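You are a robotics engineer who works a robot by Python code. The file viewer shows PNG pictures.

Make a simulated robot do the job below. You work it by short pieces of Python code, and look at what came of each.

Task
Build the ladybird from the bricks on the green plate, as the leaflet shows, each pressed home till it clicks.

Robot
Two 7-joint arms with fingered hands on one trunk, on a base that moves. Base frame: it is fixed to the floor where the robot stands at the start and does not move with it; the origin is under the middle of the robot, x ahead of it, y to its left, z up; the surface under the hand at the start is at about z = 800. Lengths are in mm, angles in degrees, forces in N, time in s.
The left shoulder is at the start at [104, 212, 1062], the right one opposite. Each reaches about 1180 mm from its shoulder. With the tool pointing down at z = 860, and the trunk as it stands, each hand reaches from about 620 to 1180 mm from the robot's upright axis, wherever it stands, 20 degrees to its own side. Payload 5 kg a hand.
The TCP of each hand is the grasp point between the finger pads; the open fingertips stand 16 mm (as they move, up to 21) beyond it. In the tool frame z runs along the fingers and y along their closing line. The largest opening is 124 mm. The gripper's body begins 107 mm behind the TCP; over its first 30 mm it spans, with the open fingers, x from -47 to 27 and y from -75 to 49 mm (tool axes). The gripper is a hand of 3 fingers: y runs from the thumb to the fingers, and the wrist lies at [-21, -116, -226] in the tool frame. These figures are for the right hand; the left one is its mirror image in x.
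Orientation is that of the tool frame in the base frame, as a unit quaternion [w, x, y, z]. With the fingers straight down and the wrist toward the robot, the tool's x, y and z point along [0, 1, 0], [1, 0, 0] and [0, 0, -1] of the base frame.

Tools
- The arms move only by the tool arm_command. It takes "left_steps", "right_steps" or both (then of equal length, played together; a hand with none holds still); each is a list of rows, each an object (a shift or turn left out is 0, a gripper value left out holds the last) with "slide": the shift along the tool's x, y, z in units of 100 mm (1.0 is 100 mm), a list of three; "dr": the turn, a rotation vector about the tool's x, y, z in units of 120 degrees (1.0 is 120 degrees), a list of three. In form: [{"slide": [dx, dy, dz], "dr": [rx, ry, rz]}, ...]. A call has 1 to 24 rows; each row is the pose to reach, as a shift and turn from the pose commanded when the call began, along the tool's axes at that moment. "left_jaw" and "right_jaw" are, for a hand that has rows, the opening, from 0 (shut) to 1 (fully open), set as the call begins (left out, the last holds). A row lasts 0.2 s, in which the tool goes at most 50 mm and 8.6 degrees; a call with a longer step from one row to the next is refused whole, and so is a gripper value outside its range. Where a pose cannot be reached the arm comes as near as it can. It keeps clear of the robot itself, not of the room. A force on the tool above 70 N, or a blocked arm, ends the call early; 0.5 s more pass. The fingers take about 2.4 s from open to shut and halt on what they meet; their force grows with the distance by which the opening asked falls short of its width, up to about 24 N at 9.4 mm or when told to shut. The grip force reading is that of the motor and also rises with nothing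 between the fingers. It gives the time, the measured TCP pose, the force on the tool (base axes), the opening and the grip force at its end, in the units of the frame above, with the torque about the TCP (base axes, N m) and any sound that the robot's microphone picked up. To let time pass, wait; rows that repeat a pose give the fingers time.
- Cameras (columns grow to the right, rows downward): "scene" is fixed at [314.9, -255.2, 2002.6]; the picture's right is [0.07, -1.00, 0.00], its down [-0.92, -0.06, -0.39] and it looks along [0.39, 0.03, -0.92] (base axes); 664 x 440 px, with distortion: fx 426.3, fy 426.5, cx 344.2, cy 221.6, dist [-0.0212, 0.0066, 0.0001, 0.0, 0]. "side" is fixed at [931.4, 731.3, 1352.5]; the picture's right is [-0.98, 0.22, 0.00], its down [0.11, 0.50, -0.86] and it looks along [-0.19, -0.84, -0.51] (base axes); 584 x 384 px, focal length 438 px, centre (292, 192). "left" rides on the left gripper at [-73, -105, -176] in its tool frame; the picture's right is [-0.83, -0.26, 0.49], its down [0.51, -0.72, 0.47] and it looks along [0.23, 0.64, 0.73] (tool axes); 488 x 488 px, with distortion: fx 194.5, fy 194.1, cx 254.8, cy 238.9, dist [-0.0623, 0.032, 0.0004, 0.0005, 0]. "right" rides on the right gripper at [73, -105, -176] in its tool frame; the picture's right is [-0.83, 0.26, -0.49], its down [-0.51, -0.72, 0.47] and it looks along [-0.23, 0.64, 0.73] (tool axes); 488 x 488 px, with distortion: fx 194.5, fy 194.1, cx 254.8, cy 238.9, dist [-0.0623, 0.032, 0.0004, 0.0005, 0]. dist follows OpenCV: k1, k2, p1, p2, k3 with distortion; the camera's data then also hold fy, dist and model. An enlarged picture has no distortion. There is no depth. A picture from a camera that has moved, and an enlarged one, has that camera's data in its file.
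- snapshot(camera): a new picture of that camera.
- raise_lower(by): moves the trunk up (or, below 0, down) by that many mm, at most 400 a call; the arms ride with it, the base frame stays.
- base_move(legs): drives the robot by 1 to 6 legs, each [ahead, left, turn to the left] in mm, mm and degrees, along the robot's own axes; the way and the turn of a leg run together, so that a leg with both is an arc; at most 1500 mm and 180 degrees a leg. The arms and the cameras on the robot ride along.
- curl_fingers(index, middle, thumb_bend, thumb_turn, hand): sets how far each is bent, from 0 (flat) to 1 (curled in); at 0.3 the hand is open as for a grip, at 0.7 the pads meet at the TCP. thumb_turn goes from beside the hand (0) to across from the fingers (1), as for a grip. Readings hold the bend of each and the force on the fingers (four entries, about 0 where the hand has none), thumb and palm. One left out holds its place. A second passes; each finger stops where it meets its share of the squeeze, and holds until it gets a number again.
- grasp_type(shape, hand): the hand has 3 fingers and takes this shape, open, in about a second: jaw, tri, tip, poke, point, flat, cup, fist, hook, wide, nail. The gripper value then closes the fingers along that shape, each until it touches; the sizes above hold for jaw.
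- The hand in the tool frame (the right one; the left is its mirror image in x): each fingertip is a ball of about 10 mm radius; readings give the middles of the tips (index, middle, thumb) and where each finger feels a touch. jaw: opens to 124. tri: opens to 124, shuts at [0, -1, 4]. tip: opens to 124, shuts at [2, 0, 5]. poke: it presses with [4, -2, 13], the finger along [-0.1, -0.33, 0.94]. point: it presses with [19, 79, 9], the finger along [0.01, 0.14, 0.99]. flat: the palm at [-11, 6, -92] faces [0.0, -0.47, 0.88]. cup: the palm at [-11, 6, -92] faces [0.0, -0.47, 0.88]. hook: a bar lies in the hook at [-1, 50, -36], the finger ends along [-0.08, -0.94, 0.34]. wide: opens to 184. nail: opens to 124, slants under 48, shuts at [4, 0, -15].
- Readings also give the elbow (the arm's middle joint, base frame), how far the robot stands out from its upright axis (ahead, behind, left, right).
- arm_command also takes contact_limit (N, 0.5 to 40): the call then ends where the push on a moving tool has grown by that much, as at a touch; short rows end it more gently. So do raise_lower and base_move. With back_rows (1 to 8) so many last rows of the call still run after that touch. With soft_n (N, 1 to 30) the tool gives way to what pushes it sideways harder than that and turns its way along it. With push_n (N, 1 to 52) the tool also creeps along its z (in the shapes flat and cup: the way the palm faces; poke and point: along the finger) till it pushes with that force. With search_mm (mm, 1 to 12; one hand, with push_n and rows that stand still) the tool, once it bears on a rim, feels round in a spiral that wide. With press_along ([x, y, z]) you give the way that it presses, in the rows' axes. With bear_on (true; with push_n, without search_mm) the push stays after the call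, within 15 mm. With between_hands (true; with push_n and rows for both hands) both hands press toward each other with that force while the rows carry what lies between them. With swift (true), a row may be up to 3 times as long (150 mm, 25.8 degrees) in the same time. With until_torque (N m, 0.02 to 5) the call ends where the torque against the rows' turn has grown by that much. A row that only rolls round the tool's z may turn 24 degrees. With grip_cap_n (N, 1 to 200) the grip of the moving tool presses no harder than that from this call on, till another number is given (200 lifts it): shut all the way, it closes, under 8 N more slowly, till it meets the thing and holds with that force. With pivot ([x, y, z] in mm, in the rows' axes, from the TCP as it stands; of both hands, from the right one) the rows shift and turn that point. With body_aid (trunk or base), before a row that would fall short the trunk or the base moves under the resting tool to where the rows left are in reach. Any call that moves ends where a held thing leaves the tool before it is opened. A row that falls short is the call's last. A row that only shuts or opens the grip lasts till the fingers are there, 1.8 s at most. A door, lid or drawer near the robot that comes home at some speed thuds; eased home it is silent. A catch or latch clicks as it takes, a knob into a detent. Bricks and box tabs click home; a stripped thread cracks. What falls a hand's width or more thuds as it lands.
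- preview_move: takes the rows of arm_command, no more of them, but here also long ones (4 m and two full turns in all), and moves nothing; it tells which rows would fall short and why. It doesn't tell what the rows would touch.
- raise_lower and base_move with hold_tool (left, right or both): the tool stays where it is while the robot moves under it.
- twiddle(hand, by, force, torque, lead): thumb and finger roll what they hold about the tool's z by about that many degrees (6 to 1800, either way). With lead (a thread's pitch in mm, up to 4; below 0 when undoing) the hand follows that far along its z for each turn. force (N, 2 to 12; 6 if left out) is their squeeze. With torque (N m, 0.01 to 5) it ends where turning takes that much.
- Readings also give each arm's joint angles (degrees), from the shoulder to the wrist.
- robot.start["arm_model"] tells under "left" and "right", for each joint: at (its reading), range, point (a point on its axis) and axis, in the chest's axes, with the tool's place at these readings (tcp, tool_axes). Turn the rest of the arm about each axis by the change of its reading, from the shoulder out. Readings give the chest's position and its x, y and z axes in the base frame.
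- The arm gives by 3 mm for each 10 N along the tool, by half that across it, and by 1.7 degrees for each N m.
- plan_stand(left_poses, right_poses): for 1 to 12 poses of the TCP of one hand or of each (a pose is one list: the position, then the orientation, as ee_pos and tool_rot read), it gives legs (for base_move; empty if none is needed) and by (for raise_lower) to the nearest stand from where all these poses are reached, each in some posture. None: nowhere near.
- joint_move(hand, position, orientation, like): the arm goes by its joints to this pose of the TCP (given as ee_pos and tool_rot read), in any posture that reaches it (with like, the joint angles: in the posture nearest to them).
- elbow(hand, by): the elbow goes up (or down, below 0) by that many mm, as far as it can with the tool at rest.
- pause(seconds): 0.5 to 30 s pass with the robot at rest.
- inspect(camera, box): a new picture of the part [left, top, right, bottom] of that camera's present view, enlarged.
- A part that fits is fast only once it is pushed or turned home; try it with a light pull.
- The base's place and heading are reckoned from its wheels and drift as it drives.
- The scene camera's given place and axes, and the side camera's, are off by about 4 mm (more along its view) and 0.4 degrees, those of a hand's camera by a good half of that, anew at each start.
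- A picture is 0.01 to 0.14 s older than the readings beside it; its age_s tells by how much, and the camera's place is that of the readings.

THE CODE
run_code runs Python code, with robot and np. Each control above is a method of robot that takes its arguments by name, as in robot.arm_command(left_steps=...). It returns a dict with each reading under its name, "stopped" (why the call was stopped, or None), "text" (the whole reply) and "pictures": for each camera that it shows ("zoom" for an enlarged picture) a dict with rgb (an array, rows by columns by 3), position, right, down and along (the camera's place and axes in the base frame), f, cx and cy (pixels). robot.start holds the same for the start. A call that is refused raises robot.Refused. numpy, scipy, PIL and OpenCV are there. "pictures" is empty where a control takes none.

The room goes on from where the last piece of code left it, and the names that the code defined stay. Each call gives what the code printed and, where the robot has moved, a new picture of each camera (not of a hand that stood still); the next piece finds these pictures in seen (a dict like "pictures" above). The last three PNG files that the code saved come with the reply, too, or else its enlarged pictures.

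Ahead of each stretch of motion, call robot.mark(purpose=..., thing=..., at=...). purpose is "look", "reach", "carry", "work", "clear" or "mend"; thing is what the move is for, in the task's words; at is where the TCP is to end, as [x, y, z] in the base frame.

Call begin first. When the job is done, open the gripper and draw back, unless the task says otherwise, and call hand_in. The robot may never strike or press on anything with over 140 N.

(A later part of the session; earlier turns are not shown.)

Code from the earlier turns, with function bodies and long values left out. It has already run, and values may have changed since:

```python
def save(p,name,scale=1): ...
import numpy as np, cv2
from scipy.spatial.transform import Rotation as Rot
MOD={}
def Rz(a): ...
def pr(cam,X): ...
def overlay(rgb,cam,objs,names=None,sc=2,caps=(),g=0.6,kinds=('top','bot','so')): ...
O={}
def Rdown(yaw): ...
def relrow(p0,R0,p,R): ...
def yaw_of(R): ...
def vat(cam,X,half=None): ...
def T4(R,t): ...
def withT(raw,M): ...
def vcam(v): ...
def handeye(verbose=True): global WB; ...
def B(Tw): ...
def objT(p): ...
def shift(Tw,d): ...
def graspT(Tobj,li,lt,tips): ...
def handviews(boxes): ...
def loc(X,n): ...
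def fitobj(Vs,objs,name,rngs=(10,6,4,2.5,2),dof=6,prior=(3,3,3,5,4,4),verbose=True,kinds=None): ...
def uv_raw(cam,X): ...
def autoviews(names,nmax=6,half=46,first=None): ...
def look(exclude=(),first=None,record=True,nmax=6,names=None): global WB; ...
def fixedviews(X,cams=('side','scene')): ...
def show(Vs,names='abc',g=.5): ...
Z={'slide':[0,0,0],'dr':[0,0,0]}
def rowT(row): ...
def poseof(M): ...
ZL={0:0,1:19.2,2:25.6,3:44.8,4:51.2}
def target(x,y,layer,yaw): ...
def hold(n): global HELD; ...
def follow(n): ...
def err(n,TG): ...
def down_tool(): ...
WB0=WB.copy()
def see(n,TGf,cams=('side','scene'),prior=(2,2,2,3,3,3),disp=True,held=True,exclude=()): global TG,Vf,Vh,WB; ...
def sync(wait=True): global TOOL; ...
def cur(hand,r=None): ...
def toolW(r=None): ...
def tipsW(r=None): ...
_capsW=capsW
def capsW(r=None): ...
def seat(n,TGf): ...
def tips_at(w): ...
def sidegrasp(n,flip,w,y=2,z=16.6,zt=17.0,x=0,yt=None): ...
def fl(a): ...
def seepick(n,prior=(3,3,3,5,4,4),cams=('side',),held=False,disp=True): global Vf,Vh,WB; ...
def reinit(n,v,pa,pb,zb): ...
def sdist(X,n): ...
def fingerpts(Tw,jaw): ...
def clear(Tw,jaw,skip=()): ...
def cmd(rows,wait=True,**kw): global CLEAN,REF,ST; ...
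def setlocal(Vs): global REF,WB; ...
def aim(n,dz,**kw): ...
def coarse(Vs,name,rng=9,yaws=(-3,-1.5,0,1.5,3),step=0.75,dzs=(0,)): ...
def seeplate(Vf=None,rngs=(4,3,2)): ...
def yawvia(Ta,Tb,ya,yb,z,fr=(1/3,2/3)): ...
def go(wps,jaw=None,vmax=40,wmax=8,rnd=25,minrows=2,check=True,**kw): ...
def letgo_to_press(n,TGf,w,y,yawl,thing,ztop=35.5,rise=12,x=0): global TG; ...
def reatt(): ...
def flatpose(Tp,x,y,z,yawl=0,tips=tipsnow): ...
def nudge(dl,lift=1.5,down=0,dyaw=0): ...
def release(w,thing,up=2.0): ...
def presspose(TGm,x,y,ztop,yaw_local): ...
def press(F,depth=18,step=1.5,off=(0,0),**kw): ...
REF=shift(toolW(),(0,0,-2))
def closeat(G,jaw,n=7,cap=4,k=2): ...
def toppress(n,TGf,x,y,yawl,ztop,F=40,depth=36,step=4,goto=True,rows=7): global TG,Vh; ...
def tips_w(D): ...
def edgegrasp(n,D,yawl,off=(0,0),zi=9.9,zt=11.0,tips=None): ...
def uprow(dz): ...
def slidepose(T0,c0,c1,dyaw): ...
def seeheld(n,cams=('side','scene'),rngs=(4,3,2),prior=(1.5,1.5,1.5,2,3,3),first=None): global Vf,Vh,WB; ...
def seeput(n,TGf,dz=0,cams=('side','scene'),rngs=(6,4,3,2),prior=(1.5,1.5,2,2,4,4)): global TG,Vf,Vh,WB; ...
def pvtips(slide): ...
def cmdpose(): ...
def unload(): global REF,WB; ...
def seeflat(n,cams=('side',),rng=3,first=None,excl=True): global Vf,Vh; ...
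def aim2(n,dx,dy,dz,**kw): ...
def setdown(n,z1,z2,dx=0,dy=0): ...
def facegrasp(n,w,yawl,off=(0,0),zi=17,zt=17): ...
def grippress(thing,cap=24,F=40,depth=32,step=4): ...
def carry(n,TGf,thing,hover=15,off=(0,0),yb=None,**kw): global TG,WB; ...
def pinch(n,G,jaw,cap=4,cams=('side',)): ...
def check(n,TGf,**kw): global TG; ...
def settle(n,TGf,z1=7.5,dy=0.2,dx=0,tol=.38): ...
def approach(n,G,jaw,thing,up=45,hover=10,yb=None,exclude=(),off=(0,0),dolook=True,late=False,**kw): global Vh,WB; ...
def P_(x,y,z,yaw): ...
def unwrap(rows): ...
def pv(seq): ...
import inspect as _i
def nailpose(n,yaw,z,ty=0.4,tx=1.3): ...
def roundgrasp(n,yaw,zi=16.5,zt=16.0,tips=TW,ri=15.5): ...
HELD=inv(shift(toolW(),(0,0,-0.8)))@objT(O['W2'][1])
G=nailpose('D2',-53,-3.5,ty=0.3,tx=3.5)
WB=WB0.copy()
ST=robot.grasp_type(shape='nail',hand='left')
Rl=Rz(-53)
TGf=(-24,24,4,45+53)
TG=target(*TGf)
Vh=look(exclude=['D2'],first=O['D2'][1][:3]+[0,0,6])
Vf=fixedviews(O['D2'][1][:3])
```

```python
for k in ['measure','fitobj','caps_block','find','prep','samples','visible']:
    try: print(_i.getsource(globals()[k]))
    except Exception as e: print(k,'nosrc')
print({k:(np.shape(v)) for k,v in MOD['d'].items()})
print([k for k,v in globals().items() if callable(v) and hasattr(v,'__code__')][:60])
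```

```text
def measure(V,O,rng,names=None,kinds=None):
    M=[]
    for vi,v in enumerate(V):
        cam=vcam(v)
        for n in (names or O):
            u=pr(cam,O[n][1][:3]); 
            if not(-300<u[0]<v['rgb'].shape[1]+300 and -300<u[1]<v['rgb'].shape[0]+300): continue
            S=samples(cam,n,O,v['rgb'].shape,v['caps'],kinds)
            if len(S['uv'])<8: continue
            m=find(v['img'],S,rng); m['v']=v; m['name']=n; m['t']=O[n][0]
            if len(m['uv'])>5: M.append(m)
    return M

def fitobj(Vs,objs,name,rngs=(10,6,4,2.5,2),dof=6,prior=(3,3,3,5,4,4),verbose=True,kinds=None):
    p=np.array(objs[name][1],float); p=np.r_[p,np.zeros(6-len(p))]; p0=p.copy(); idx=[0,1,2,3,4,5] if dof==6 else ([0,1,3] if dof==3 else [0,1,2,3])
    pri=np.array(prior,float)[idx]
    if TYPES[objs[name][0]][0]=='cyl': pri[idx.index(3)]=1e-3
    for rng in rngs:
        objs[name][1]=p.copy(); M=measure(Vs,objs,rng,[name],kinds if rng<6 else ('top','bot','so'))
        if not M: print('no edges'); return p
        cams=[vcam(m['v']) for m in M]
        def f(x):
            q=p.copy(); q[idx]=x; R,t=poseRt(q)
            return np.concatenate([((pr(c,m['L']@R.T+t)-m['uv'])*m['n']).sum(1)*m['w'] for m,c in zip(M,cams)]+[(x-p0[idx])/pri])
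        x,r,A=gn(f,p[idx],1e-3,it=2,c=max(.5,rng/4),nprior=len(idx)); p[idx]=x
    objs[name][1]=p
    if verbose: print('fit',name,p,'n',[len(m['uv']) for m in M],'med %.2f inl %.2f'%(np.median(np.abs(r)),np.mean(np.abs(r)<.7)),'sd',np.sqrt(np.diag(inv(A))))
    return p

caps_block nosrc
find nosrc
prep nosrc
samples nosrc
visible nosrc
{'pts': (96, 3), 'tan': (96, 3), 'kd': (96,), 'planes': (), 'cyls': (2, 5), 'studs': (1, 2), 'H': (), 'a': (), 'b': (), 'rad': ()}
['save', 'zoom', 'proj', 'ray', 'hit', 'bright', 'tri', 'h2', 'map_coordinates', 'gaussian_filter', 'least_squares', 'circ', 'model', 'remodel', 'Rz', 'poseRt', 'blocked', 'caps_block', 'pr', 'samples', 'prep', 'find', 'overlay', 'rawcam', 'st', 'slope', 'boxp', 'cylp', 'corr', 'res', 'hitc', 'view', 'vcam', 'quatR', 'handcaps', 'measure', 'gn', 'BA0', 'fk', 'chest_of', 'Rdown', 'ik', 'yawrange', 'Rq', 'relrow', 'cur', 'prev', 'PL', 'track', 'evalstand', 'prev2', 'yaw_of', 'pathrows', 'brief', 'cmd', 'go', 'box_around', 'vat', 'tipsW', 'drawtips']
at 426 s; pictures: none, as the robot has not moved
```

```python
import collections
print(collections.Counter(MOD['d']['kd'].tolist()), [ (k,np.hypot(*MOD['d']['pts'][MOD['d']['kd']==k][0,:2]).round(2),MOD['d']['pts'][MOD['d']['kd']==k][0,2].round(2)) for k in set(MOD['d']['kd'].tolist())])
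_capsOld=_capsW
def _capsW(r=None):
    r=r or ST
    if r['left_shape']!='nail' or r['left_grip_width']>60: return _capsOld(r)
    Tt=WB@T4(*cur('left',r)[::-1]); i,m,t=np.array(r['left_fingertips']); out=[]
    def chain(pts,rads,n=4):
        for a,b,ra,rb in zip(pts[:-1],pts[1:],rads[:-1],rads[1:]):
            for s_ in np.linspace(0,1,n): out.append((Tt[:3,:3]@(np.array(a)*(1-s_)+np.array(b)*s_)+Tt[:3,3],ra+(rb-ra)*s_))
    chain([i,i+[1,9,-2],i+[2,19,-4],i+[3,38,-24],[-5,40,-85]],[9.9,10,13.5,15,17])
    chain([t,t+[0,-9,-4],t+[0,-22,-10],t+[0,-20,-45],[-3,-38,-105]],[11.7,12,16.5,19,25],6)
    chain([m,m+[2,4,22],[20,32,-33],[18,40,-85]],[11,13.5,14,17])
    chain([[6,35,-92],[15,-40,-150],[21,-116,-226]],[27,38,50],6)
    return out
def discviews(n,cams=('side','scene')):
    global Vh,Vf,WB
    WB=WB0.copy(); follow(n)
    Vh=look(exclude=[n],first=O[n][1][:3]+[0,0,6]); follow(n)
    v=vat('left',O[n][1][:3]+[0,0,6],half=41); Vf=fixedviews(O[n][1][:3],cams)
cp=capsW()
for v in [Vh[0]]+Vf: v['caps']=cp
fitobj([Vh[0]]+Vf,O,'D2',rngs=(6,4,3,2),prior=(2,2,2,0.01,5,5)); hold('D2'); print(HELD.round(2), ((tipsW()-O['D2'][1][:3])@Rl).round(1))
def showz(Vs,n,names='abc',half=130,g=.45):
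    ims=[]
    for v in Vs:
        im=overlay(v['rgb'],vcam(v),O,caps=v['caps'],g=g,sc=4,kinds=None); u=pr(vcam(v),O[n][1][:3]+[0,0,5])*4; h=half*2
        x0=int(np.clip(u[0]-h,0,im.shape[1]-2*h)); y0=int(np.clip(u[1]-h,0,im.shape[0]-2*h)); ims.append(im[y0:y0+2*h,x0:x0+2*h])
    save(np.hstack(ims),'a.png')
showz([Vh[0]]+Vf,'D2')
```

```text
Counter({'bot': 32, 'top': 32, 'so': 12, 'sb': 12, 'si': 8}) [('si', np.float64(2.9), np.float64(10.15)), ('so', np.float64(4.56), np.float64(10.15)), ('sb', np.float64(4.56), np.float64(5.97)), ('top', np.float64(7.72), np.float64(5.97)), ('bot', np.float64(7.72), np.float64(0.0))]
fit D2 [787.67 -51.67 823.67   0.05  -1.79   3.84] n [29, 37, 43] med 0.59 inl 0.53 sd [0.16 0.14 0.13 0.   1.18 1.24]
[[ 0.8   0.6   0.07 -4.02]
 [ 0.6  -0.8   0.01 -1.27]
 [ 0.07  0.04 -1.   -4.13]
 [ 0.    0.    0.    1.  ]] [[ 14.   -1.7  11. ]
 [ -1.3  16.9  65. ]
 [-15.7   0.5  12.8]]
at 426 s; pictures: a.png
```

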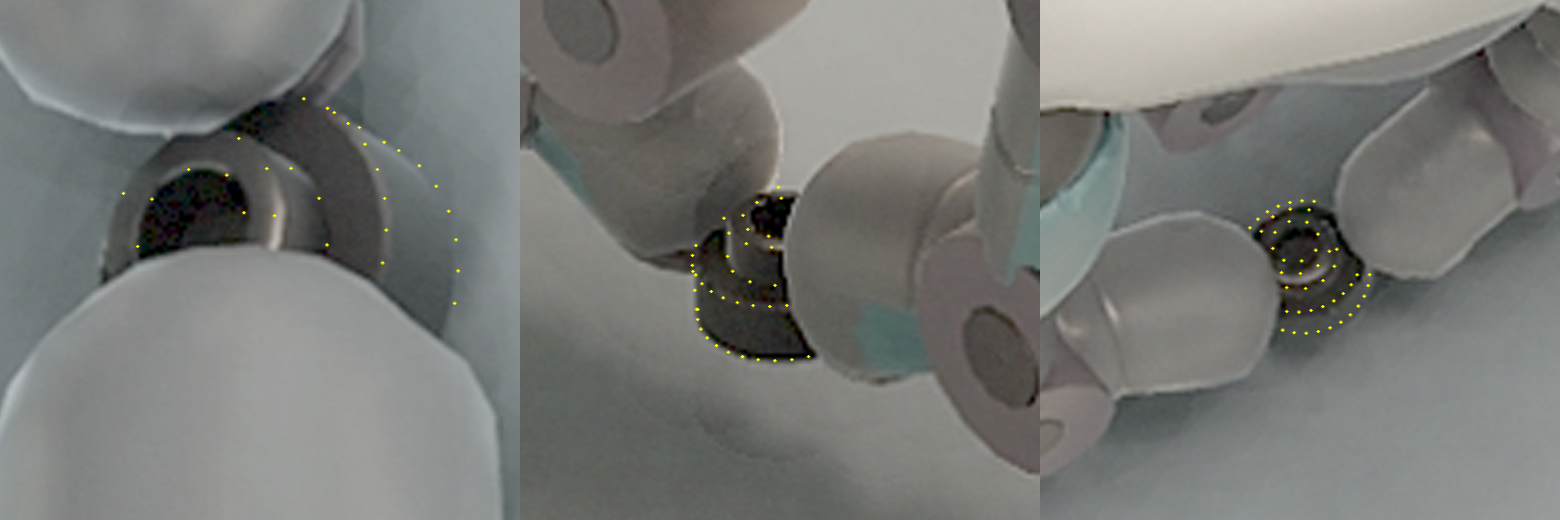

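```python
def flatheld(yaw):
    global HELD
    HELD=T4(Rdown(yaw).T,HELD[:3,3])
flatheld(-53); TOP=69
seeplate()
carry('D2',TGf,'black round plate',hover=13)
PRI=(1.5,1.5,1.5,0.01,4,4)
e=check('D2',TGf,prior=PRI,rngs=(6,4,3,2)); print(HELD.round(2))
showz([Vh[0]]+Vf,'D2'); show([Vh[0]],'b')
```

```text
fit green [652.45 248.71 799.77 -97.53   0.     0.  ] n [320, 581] med 0.18 inl 0.91 sd [0.02 0.03 0.02]
cmdpose res 0.2 vs reading [-0.6  0.5  1.1] [-0.26  0.24  0.01]
t 428.4 pos [685.1, 264.6, 865.3] yaw -52.7 F [0.3, 0.4, -0.2] w 9.5 gf 4.8 ff [3.2, 0.0, 0.1, 0.0, 3.2, 0.0] tips [[-5.7, 12.7, -15.2], [-3.5, -17.0, -16.9]] elb [240.4, 577.7, 1078.5] | left_touch: [[-5.0, 6.0, -8.0], -, [-2.6, -8.6, -8.2]] / turn: [160.0, -170.0]
fit green [652.48 248.7  799.77 -97.52   0.     0.  ] n [326, 620] med 0.19 inl 0.91 sd [0.02 0.02 0.02]
locate n 3695 med 0.30 inl 0.86 [ 0.02 -0.12  0.1   1.04  0.56  0.29]
fit D2 [680.21 268.25 868.31   0.25  -2.27  -0.39] n [32, 46, 47] med 0.28 inl 0.78 sd [0.09 0.1  0.07 0.   0.78 0.67]
tips [[6.6, -12.6, 10.5], [-9.5, 12.3, 13.3]]
ERR [ 0.79 -1.12 10.94 -0.24 -2.27 -0.37]
[[ 0.8   0.6   0.01 -3.57]
 [ 0.6  -0.8  -0.04 -0.98]
 [-0.01  0.04 -1.   -4.15]
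 [ 0.    0.    0.    1.  ]]
at 428 s; pictures: scene, left, side, a.png, b.png
```

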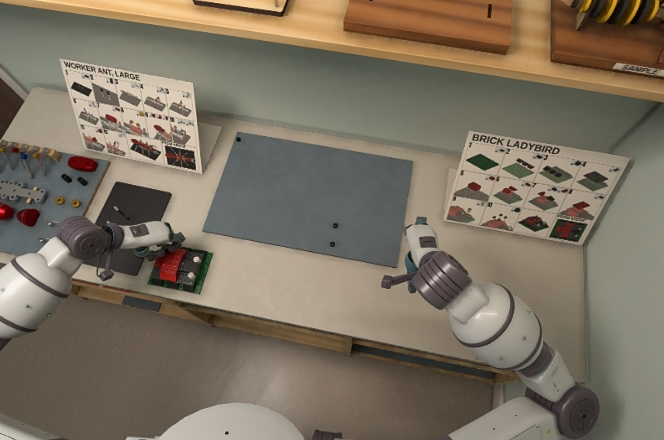

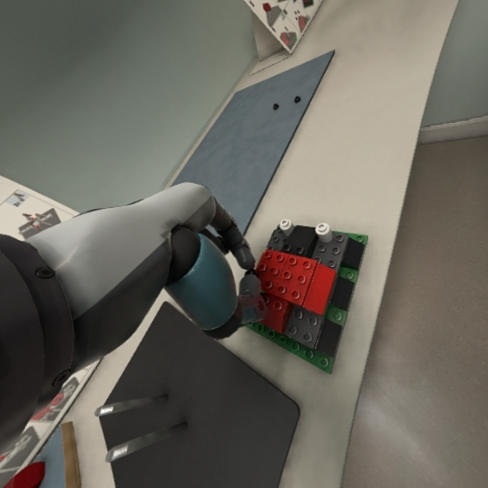

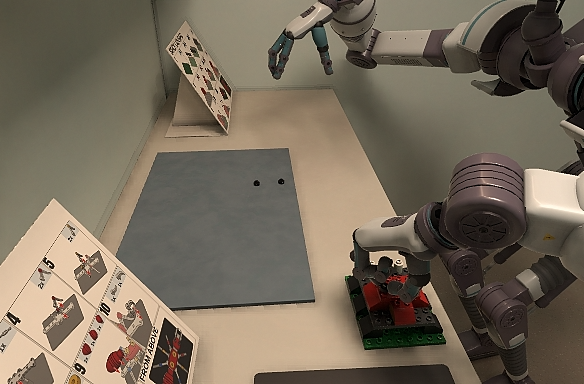

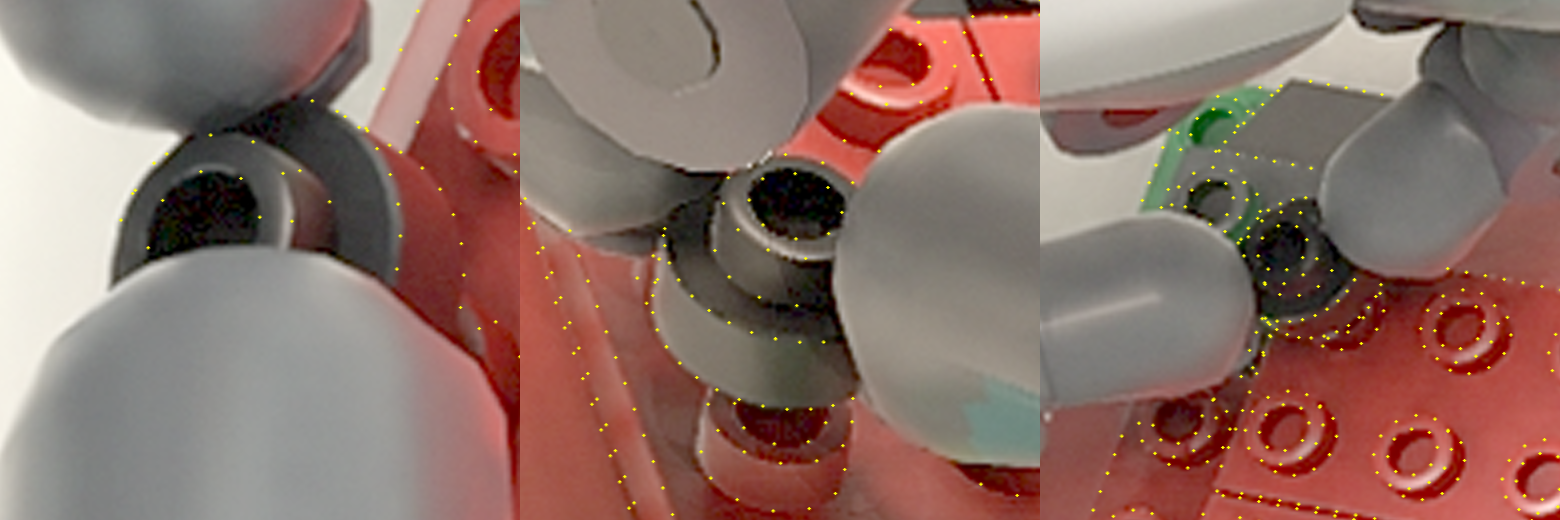

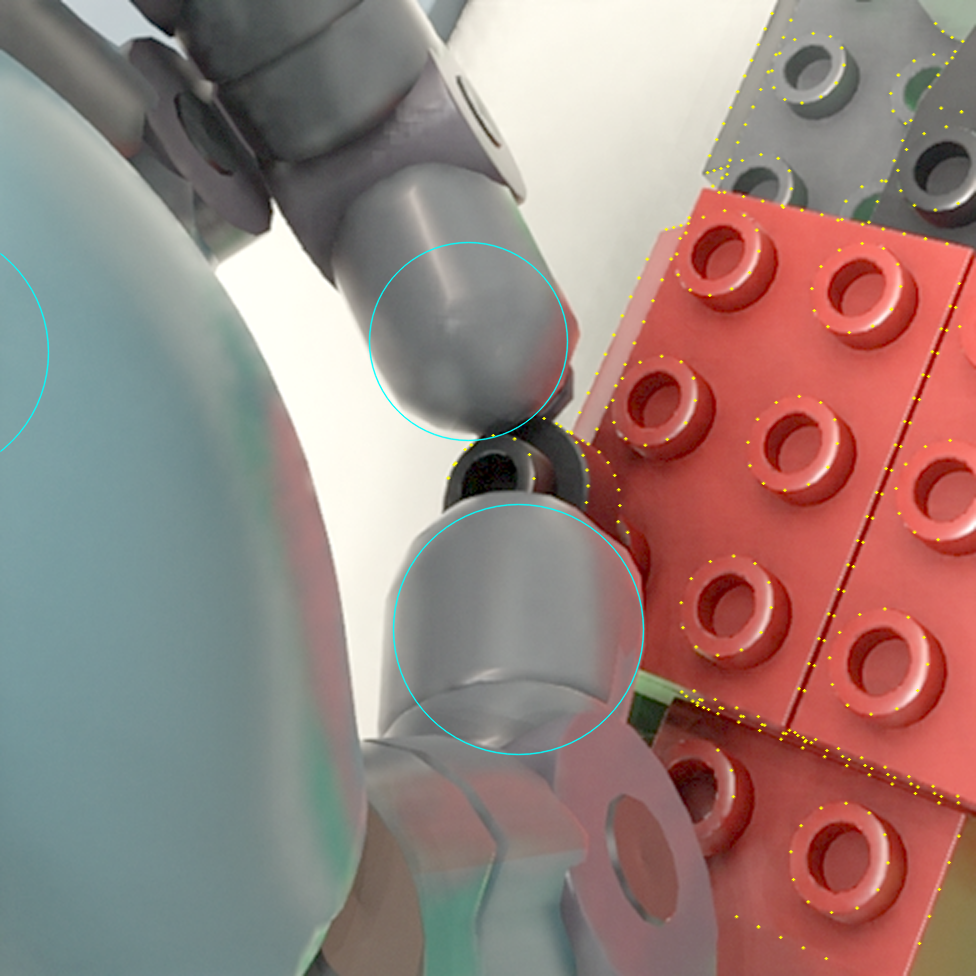

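```python
flatheld(-53)
setdown('D2',7.5,2.8,dx=0.1,dy=-0.7)
e=check('D2',TGf,prior=PRI,rngs=(6,4,3,2)); print(HELD.round(2))
showz([Vh[0]]+Vf,'D2')
```

```text
t 429.3 pos [685.4, 265.6, 856.3] yaw -52.2 F [0.3, 0.1, 0.2] w 10.1 gf 5.1 ff [3.3, 0.1, 0.0, 0.0, 3.5, 0.0] tips [[-5.7, 12.7, -15.2], [-3.5, -17.0, -16.9]] elb [240.8, 578.9, 1078.3] | left_touch: [[-3.6, 5.2, -8.0], -, [-3.4, -8.4, -8.1]] / turn: [160.0, -170.0]
fit green [652.48 248.7  799.77 -97.52   0.     0.  ] n [325, 609] med 0.18 inl 0.91 sd [0.02 0.02 0.02]
locate n 3156 med 0.30 inl 0.86 [-0.02 -0.03 -0.01  0.66 -0.7   0.19]
fit D2 [679.55 268.88 861.23   0.73  -2.59  -1.01] n [34, 48, 48] med 0.24 inl 0.79 sd [0.09 0.1  0.07 0.   0.76 0.65]
tips [[6.7, -12.6, 10.4], [-9.4, 12.3, 13.4]]
ERR [ 0.13 -0.48  3.86  0.25 -2.6  -0.99]
[[ 0.8   0.6   0.02 -3.61]
 [ 0.6  -0.8  -0.04 -0.92]
 [-0.01  0.04 -1.   -4.15]
 [ 0.    0.    0.    1.  ]]
at 429 s; pictures: scene, left, side, a.png
```

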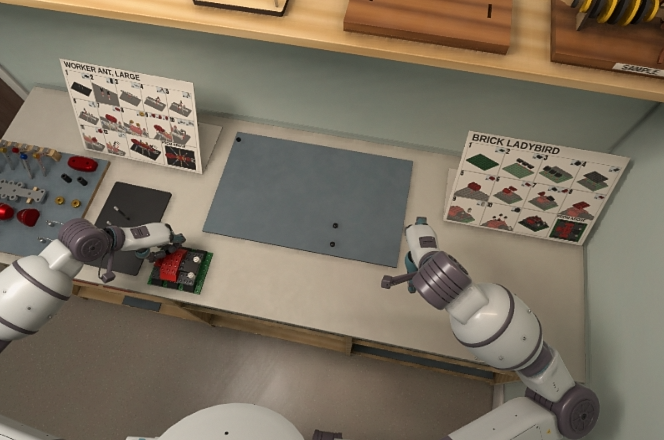

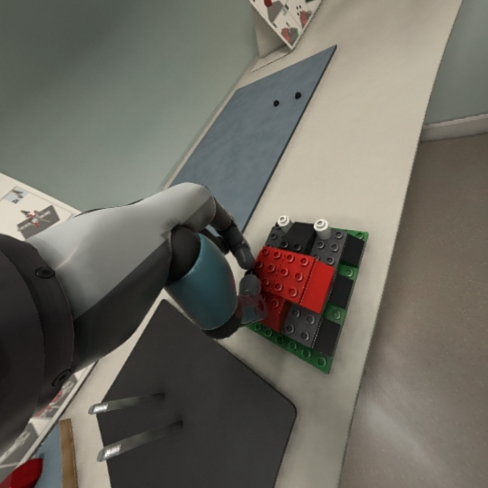

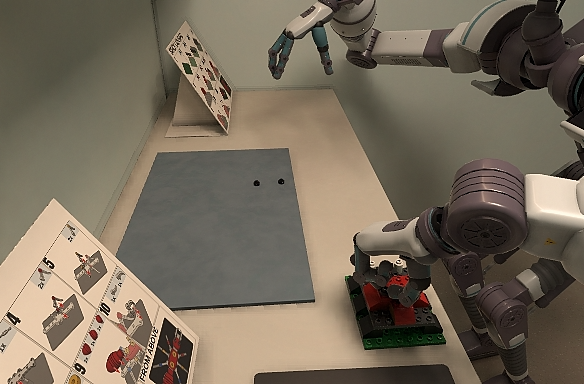

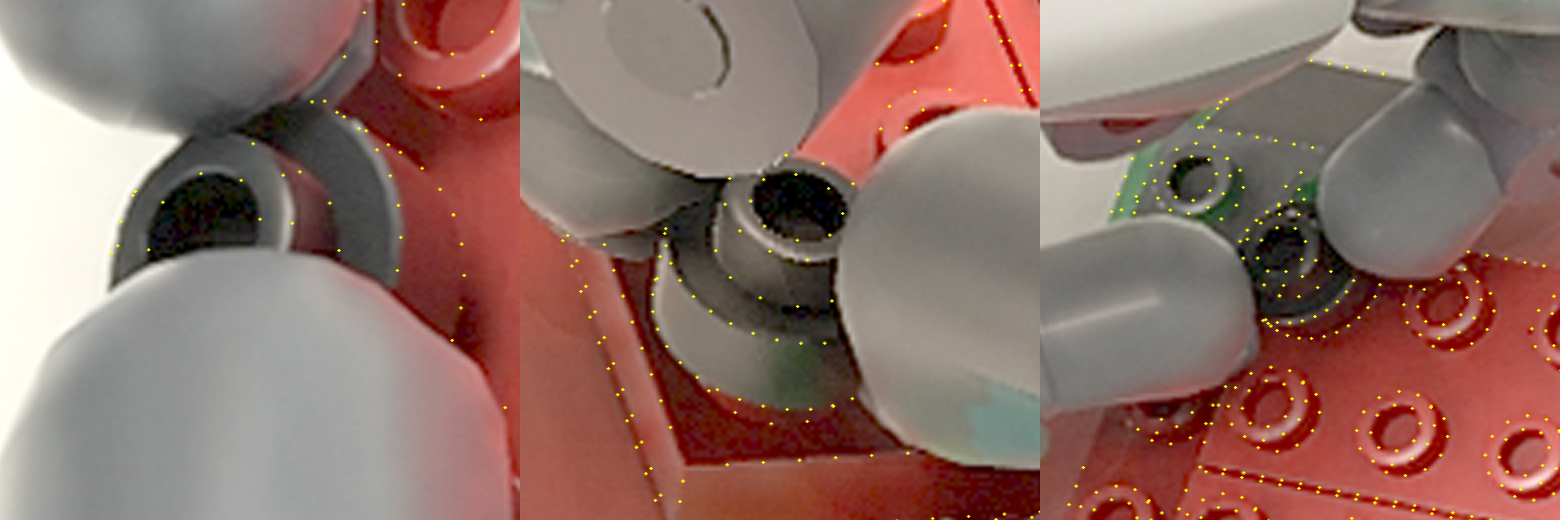

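```python
def slip(dl,down):
    d=TG[:3,:3]@np.array([dl[0],dl[1],0.]); p0,R0=B(REF)
    return cmd([relrow(p0,R0,*B(shift(REF,d))),relrow(p0,R0,*B(shift(REF,d+[0,0,-down])))])
slip([-0.1,0.4],1.4)
e=check('D2',TGf,prior=PRI,rngs=(4,3,2)); print(HELD.round(2))
showz([Vh[0]]+Vf,'D2')
```

```text
t 430.0 pos [685.4, 266.1, 856.5] yaw -52.2 F [0.7, -0.4, 2.4] w 10.1 gf 5.3 ff [3.8, 0.1, 0.0, 0.0, 3.7, 0.0] tips [[-5.7, 12.7, -15.2], [-3.5, -17.0, -16.9]] elb [240.8, 578.9, 1078.3] | left_touch: [[-3.5, 5.6, -8.7], -, [-3.1, -8.9, -7.6]] / turn: [160.0, -170.0]
fit green [652.34 248.93 799.77 -97.45   0.     0.  ] n [314, 603] med 0.19 inl 0.90 sd [0.02 0.02 0.02]
locate n 3598 med 0.30 inl 0.85 [-0.04  0.05  0.05  1.14  1.04 -0.36]
fit D2 [679.36 269.43 860.49   0.75  -3.93  -0.88] n [32, 46, 50] med 0.22 inl 0.84 sd [0.09 0.1  0.07 0.   0.74 0.7 ]
tips [[6.6, -12.7, 10.2], [-9.5, 12.1, 13.8]]
ERR [ 0.1  -0.19  3.12  0.21 -3.94 -0.84]
[[ 0.8   0.6   0.03 -3.69]
 [ 0.6  -0.8  -0.06 -0.8 ]
 [-0.01  0.07 -1.   -4.09]
 [ 0.    0.    0.    1.  ]]
at 430 s; pictures: scene, side, a.png
```

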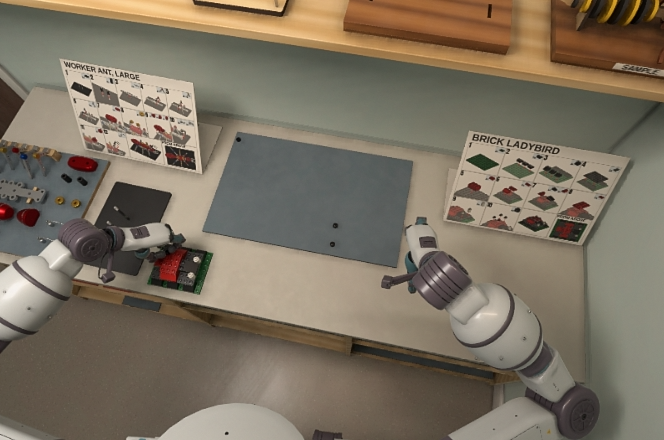

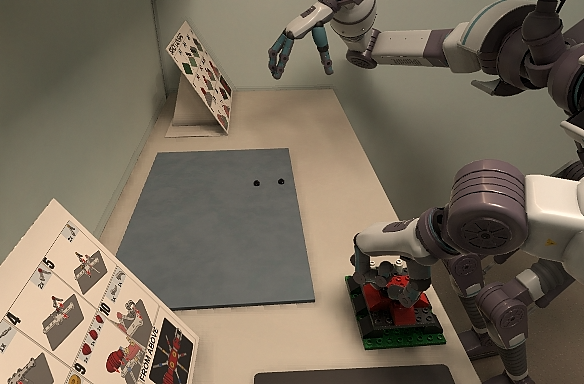

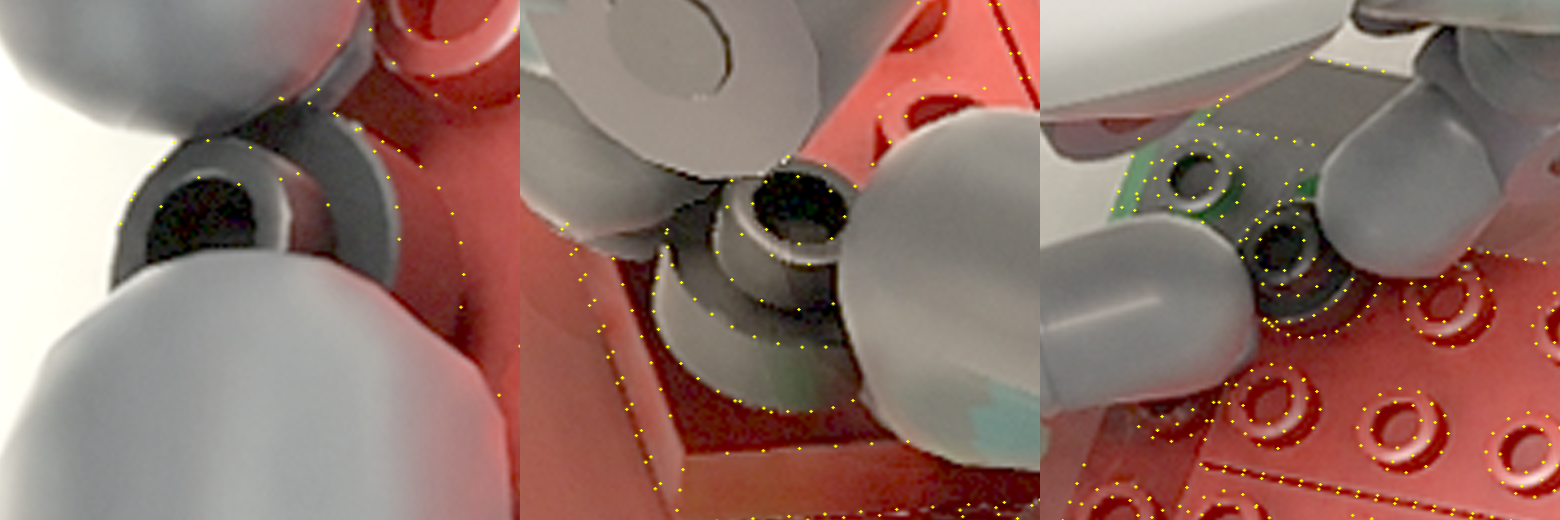

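```python
robot.mark(purpose='work',thing='black round plate',at=fl(cur('left')[0]-[0,0,3.1]))
r=press(13,depth=15,step=1.5,off=(0,-0.15),left_jaw=0,grip_cap_n=10)
e=check('D2',TGf,prior=PRI,rngs=(6,4,3,2)); print(HELD.round(2))
showz([Vh[0]]+Vf,'D2')
```

```text
t 432.0 pos [684.6, 265.7, 855.7] yaw -52.2 F [0.3, 0.1, 3.8] w 8.9 gf 9.5 ff [11.5, 0.0, 0.0, 0.2, 10.4, 0.0] tips [[-6.2, 12.5, -15.3], [-3.3, -17.3, -15.7]] elb [240.8, 578.9, 1078.3] STOPPED:stopped in row 8 (left hand): force | left_touch: [[-4.7, 5.8, -7.3], -, [-4.0, -10.1, -7.3]] / turn: [160.0, -170.0]
fit green [652.01 248.96 799.77 -97.4    0.     0.  ] n [280, 606] med 0.20 inl 0.90 sd [0.02 0.02 0.02]
locate n 3168 med 0.30 inl 0.85 [ 0.08  0.09  0.04  0.68 -0.06 -0.  ]
fit D2 [679.03 269.43 858.99   0.77  -8.26  -4.15] n [37, 48, 48] med 0.31 inl 0.76 sd [0.1  0.08 0.07 0.   0.68 0.7 ]
tips [[7.3, -14.2, 9.0], [-8.2, 10.9, 14.0]]
ERR [ 0.12 -0.24  1.62  0.17 -8.31 -4.06]
[[ 0.8   0.6   0.03 -3.79]
 [ 0.6  -0.79 -0.15 -1.64]
 [-0.07  0.14 -0.99 -3.92]
 [ 0.    0.    0.    1.  ]]
at 432 s; pictures: scene, side, a.png
```

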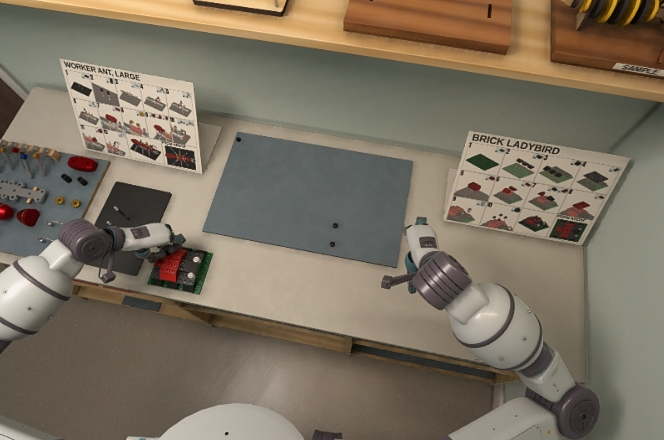

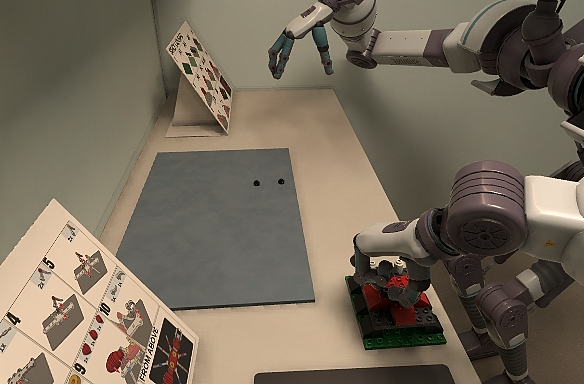

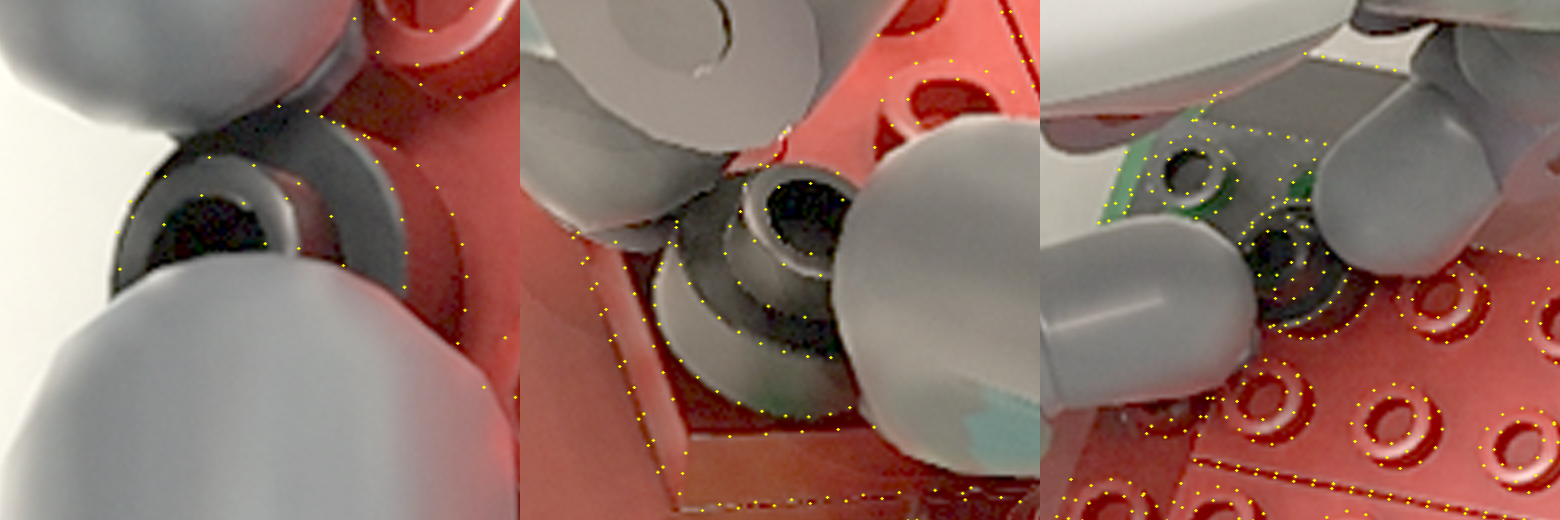

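```python
robot.mark(purpose='work',thing='black round plate',at=fl(cur('left')[0]+[0,0,8]))
unload()
cmd([uprow(0.8),uprow(1.8)],left_jaw=17/124,wait=False)
print(ST['left_finger forces'])
if ST['left_finger forces'][0]>2 or ST['left_finger forces'][4]>2: cmd([Z])
cmd([uprow(5),uprow(12.5)],wait=False)
cmd([Z]*2,left_jaw=0,grip_cap_n=10)
O['D2'][1]=poseof(shift(TG,(0,0,1.8))@T4(Rot.from_euler('xy',[-6,-3],degrees=True).as_matrix(),[0,0,0]))
seeplate(); TG=target(*TGf)
Vh=look(exclude=['D2'],first=O['D2'][1][:3]+[0,0,12]); Vf=fixedviews(O['D2'][1][:3])
fitobj([Vh[0]]+Vf,O,'D2',rngs=(6,4,3,2),prior=(1.5,1.5,1.5,.01,5,5)); print(err('D2',TG))
Rl=Rz(yaw_of(toolW()[:3,:3])); print(((tipsW()-TG[:3,3])@Rl).round(1))
show([Vh[0]]+Vf)
```

```text
cmdpose res 0.3 vs reading [-0.8  0.6 -1. ] [ 0.12  0.11 -0.2 ]
t 433.7 pos [684.2, 266.8, 856.6] yaw -52.2 F [-0.6, 0.5, -0.6] w 18.4 gf 0.0 ff [0.1, 0.0, 0.0, 0.0, 0.0, 0.1] tips [[-5.0, 17.8, -15.1], [-2.8, -21.6, -15.9]] elb [237.0, 577.6, 1078.3] | turn: [160.0, -170.0]
[0.1, 0.0, 0.0, 0.0, 0.0, 0.1]
t 434.7 pos [684.5, 267.0, 868.3] yaw -52.2 F [-0.3, -0.5, 0.0] w 17.9 gf 0.0 ff [0.1, 0.0, 0.0, 0.0, 0.1, 0.0] tips [[-5.1, 19.4, -14.9], [-2.5, -21.0, -15.2]] elb [240.2, 579.6, 1079.4] | turn: [160.0, -170.0]
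t 436.2 pos [684.3, 267.0, 868.1] yaw -52.2 F [0.9, 0.4, 0.7] w 0.0 gf 9.8 ff [0.0, 0.0, 0.0, 0.1, 0.1, 0.0] tips [[-5.7, 6.3, -13.8], [-2.5, -10.2, -17.3]] elb [240.2, 579.6, 1079.4] | left_mean force: [0.16, -0.01, 0.04] / turn: [160.0, -170.0]
fit green [651.57 248.93 799.77 -97.34   0.     0.  ] n [324, 571] med 0.20 inl 0.93 sd [0.02 0.02 0.02]
locate n 4114 med 0.30 inl 0.85 [-0.02 -0.05  0.08  0.66  0.25 -0.66]
fit D2 [678.81 270.24 859.33   0.44  -4.58  -5.29] n [19, 62, 33] med 0.32 inl 0.74 sd [0.12 0.11 0.08 0.   0.89 0.86]
[ 0.38  0.57  1.96 -0.23 -4.64 -5.23]
[[ 7.5 -2.2 24.1]
 [-4.  16.1 70.4]
 [-9.   1.  27.5]]
at 436 s; pictures: scene, left, side, a.png, b.png, c.png
```

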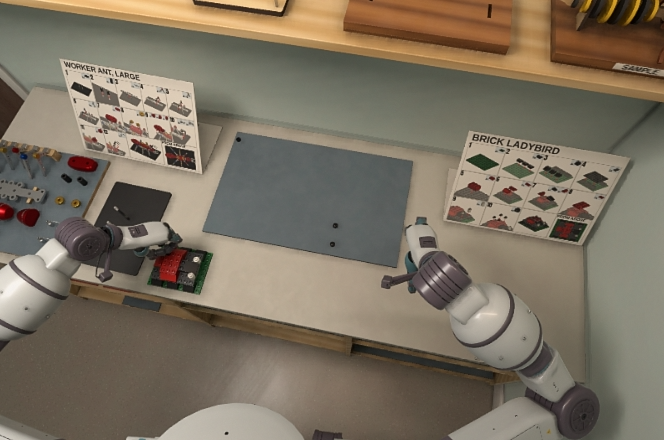

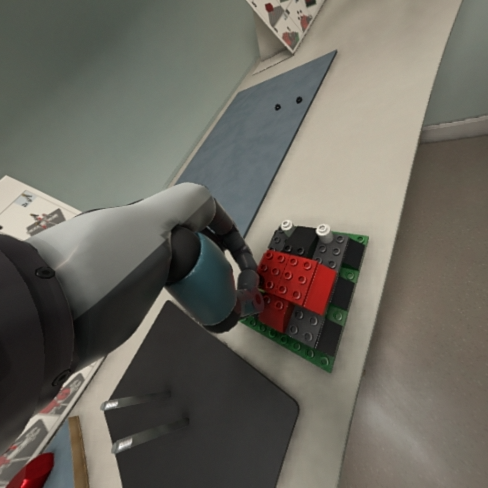

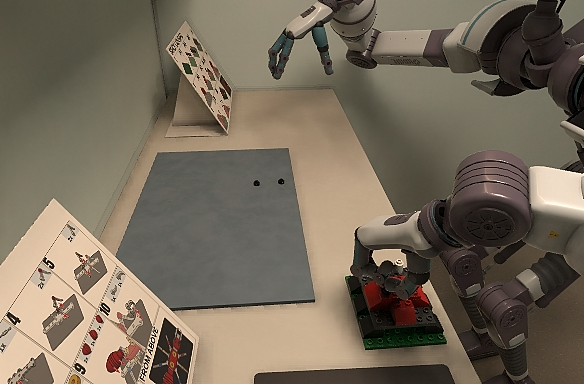

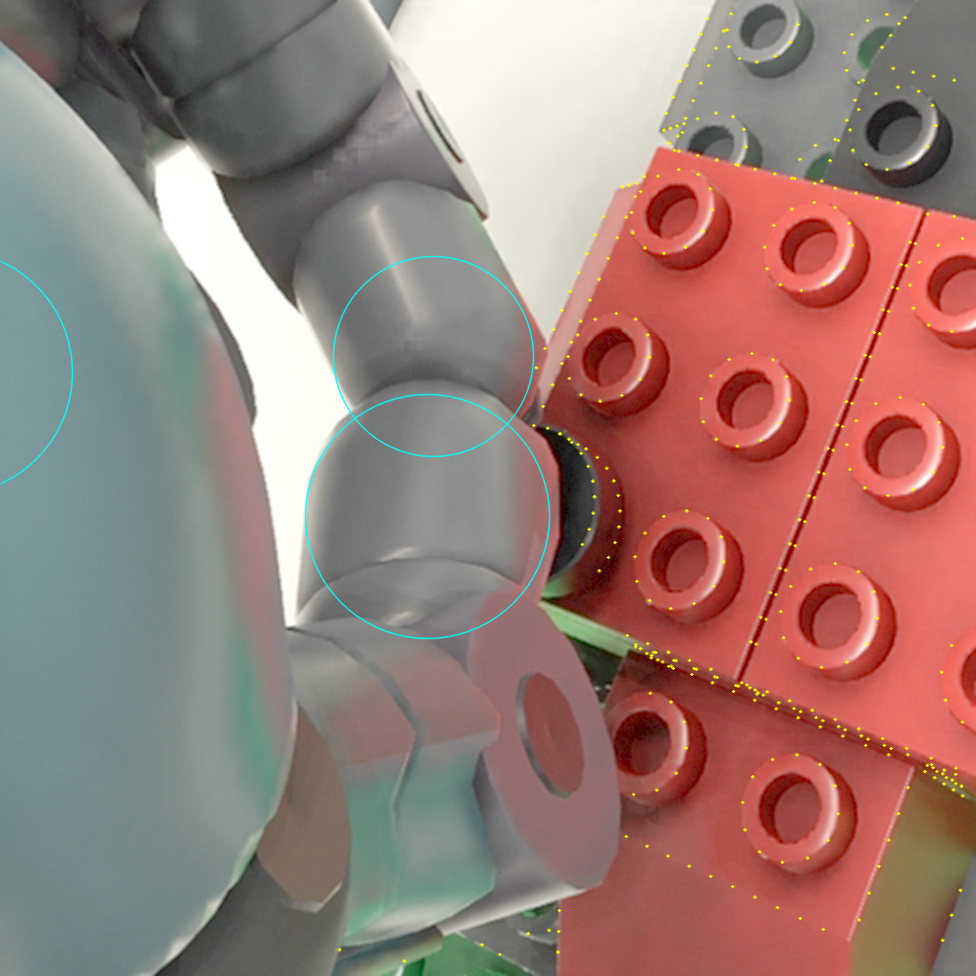

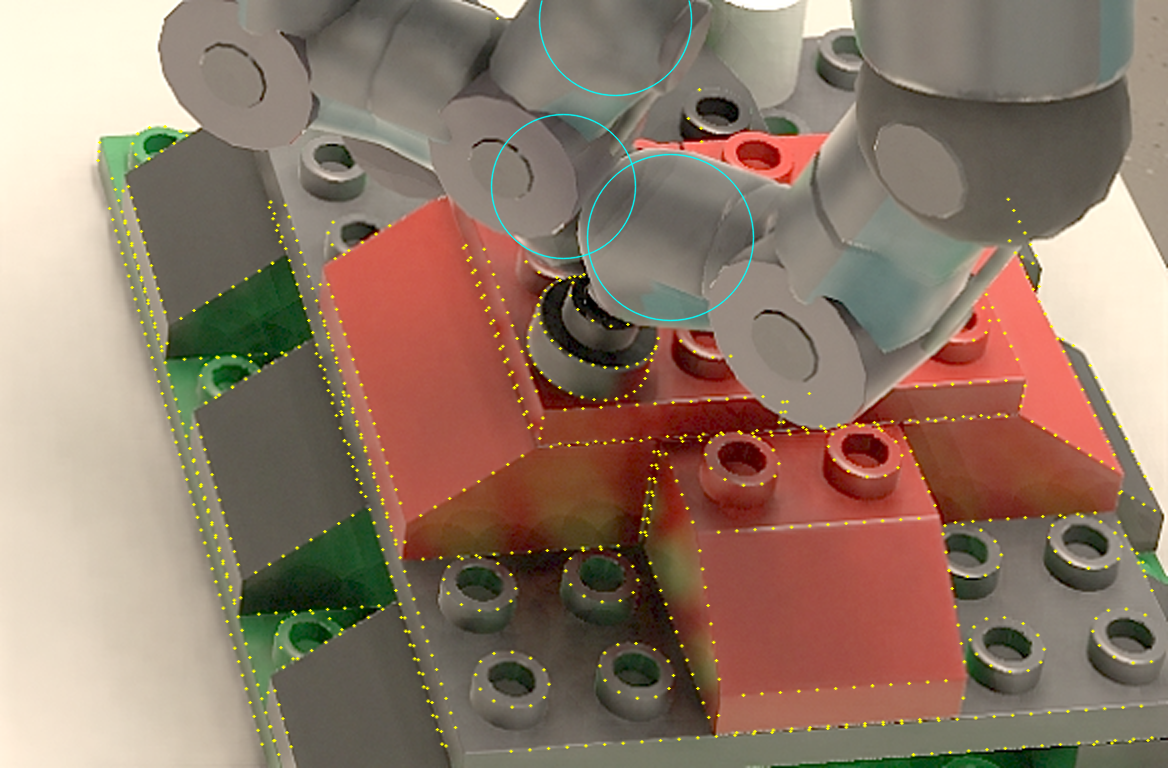

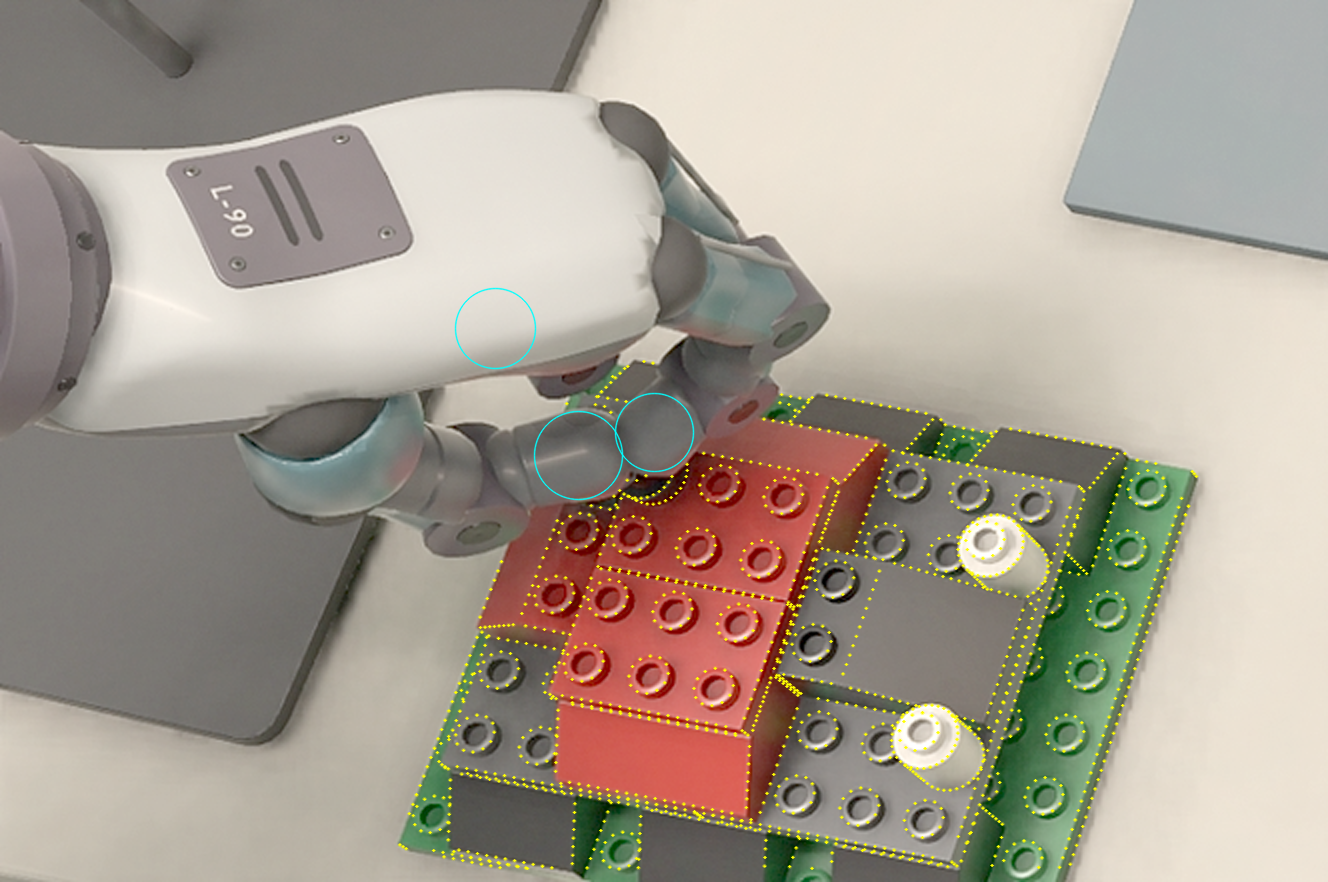

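```python
r=press(18,depth=22,step=2,off=(-0.3,1.2))
O['D2'][1]=poseof(shift(TG,(0,0,0.3)))
seeplate(); TG=target(*TGf)
Vh=look(exclude=['D2'],first=O['D2'][1][:3]+[0,0,12]); Vf=fixedviews(O['D2'][1][:3])
fitobj([Vh[0]]+Vf,O,'D2',rngs=(6,4,3,2),prior=(1.5,1.5,1.5,.01,5,5)); print(err('D2',TG))
print(((tipsW()-TG[:3,3])@Rl).round(1))
showz([Vh[0]]+Vf,'D2')
```

```text
t 439.0 pos [685.1, 266.5, 861.7] yaw -52.2 F [1.2, -1.3, 3.8] w 0.0 gf 9.9 ff [0.0, 0.0, 0.0, 0.1, 0.1, 0.0] tips [[-6.9, 5.0, -14.6], [-2.5, -10.2, -17.3]] elb [237.6, 579.5, 1077.2] STOPPED:stopped in row 12 (left hand): force | turn: [160.0, -170.0] / heard: click
fit green [651.28 249.26 799.77 -97.29   0.     0.  ] n [315, 631] med 0.19 inl 0.90 sd [0.02 0.02 0.02]
locate n 3805 med 0.29 inl 0.86 [-0.04 -0.01  0.06  1.05 -0.19 -0.24]
fit D2 [677.93 270.36 857.5    0.66   1.68   2.35] n [21, 40, 20] med 0.42 inl 0.70 sd [0.15 0.19 0.1  0.   1.66 1.12]
[-0.2   0.34  0.13 -0.04  1.71  2.33]
[[ 6.4 -2.8 18.1]
 [-2.  16.6 74.7]
 [-8.9  1.6 20.7]]
at 439 s; pictures: scene, left, side, a.png
```

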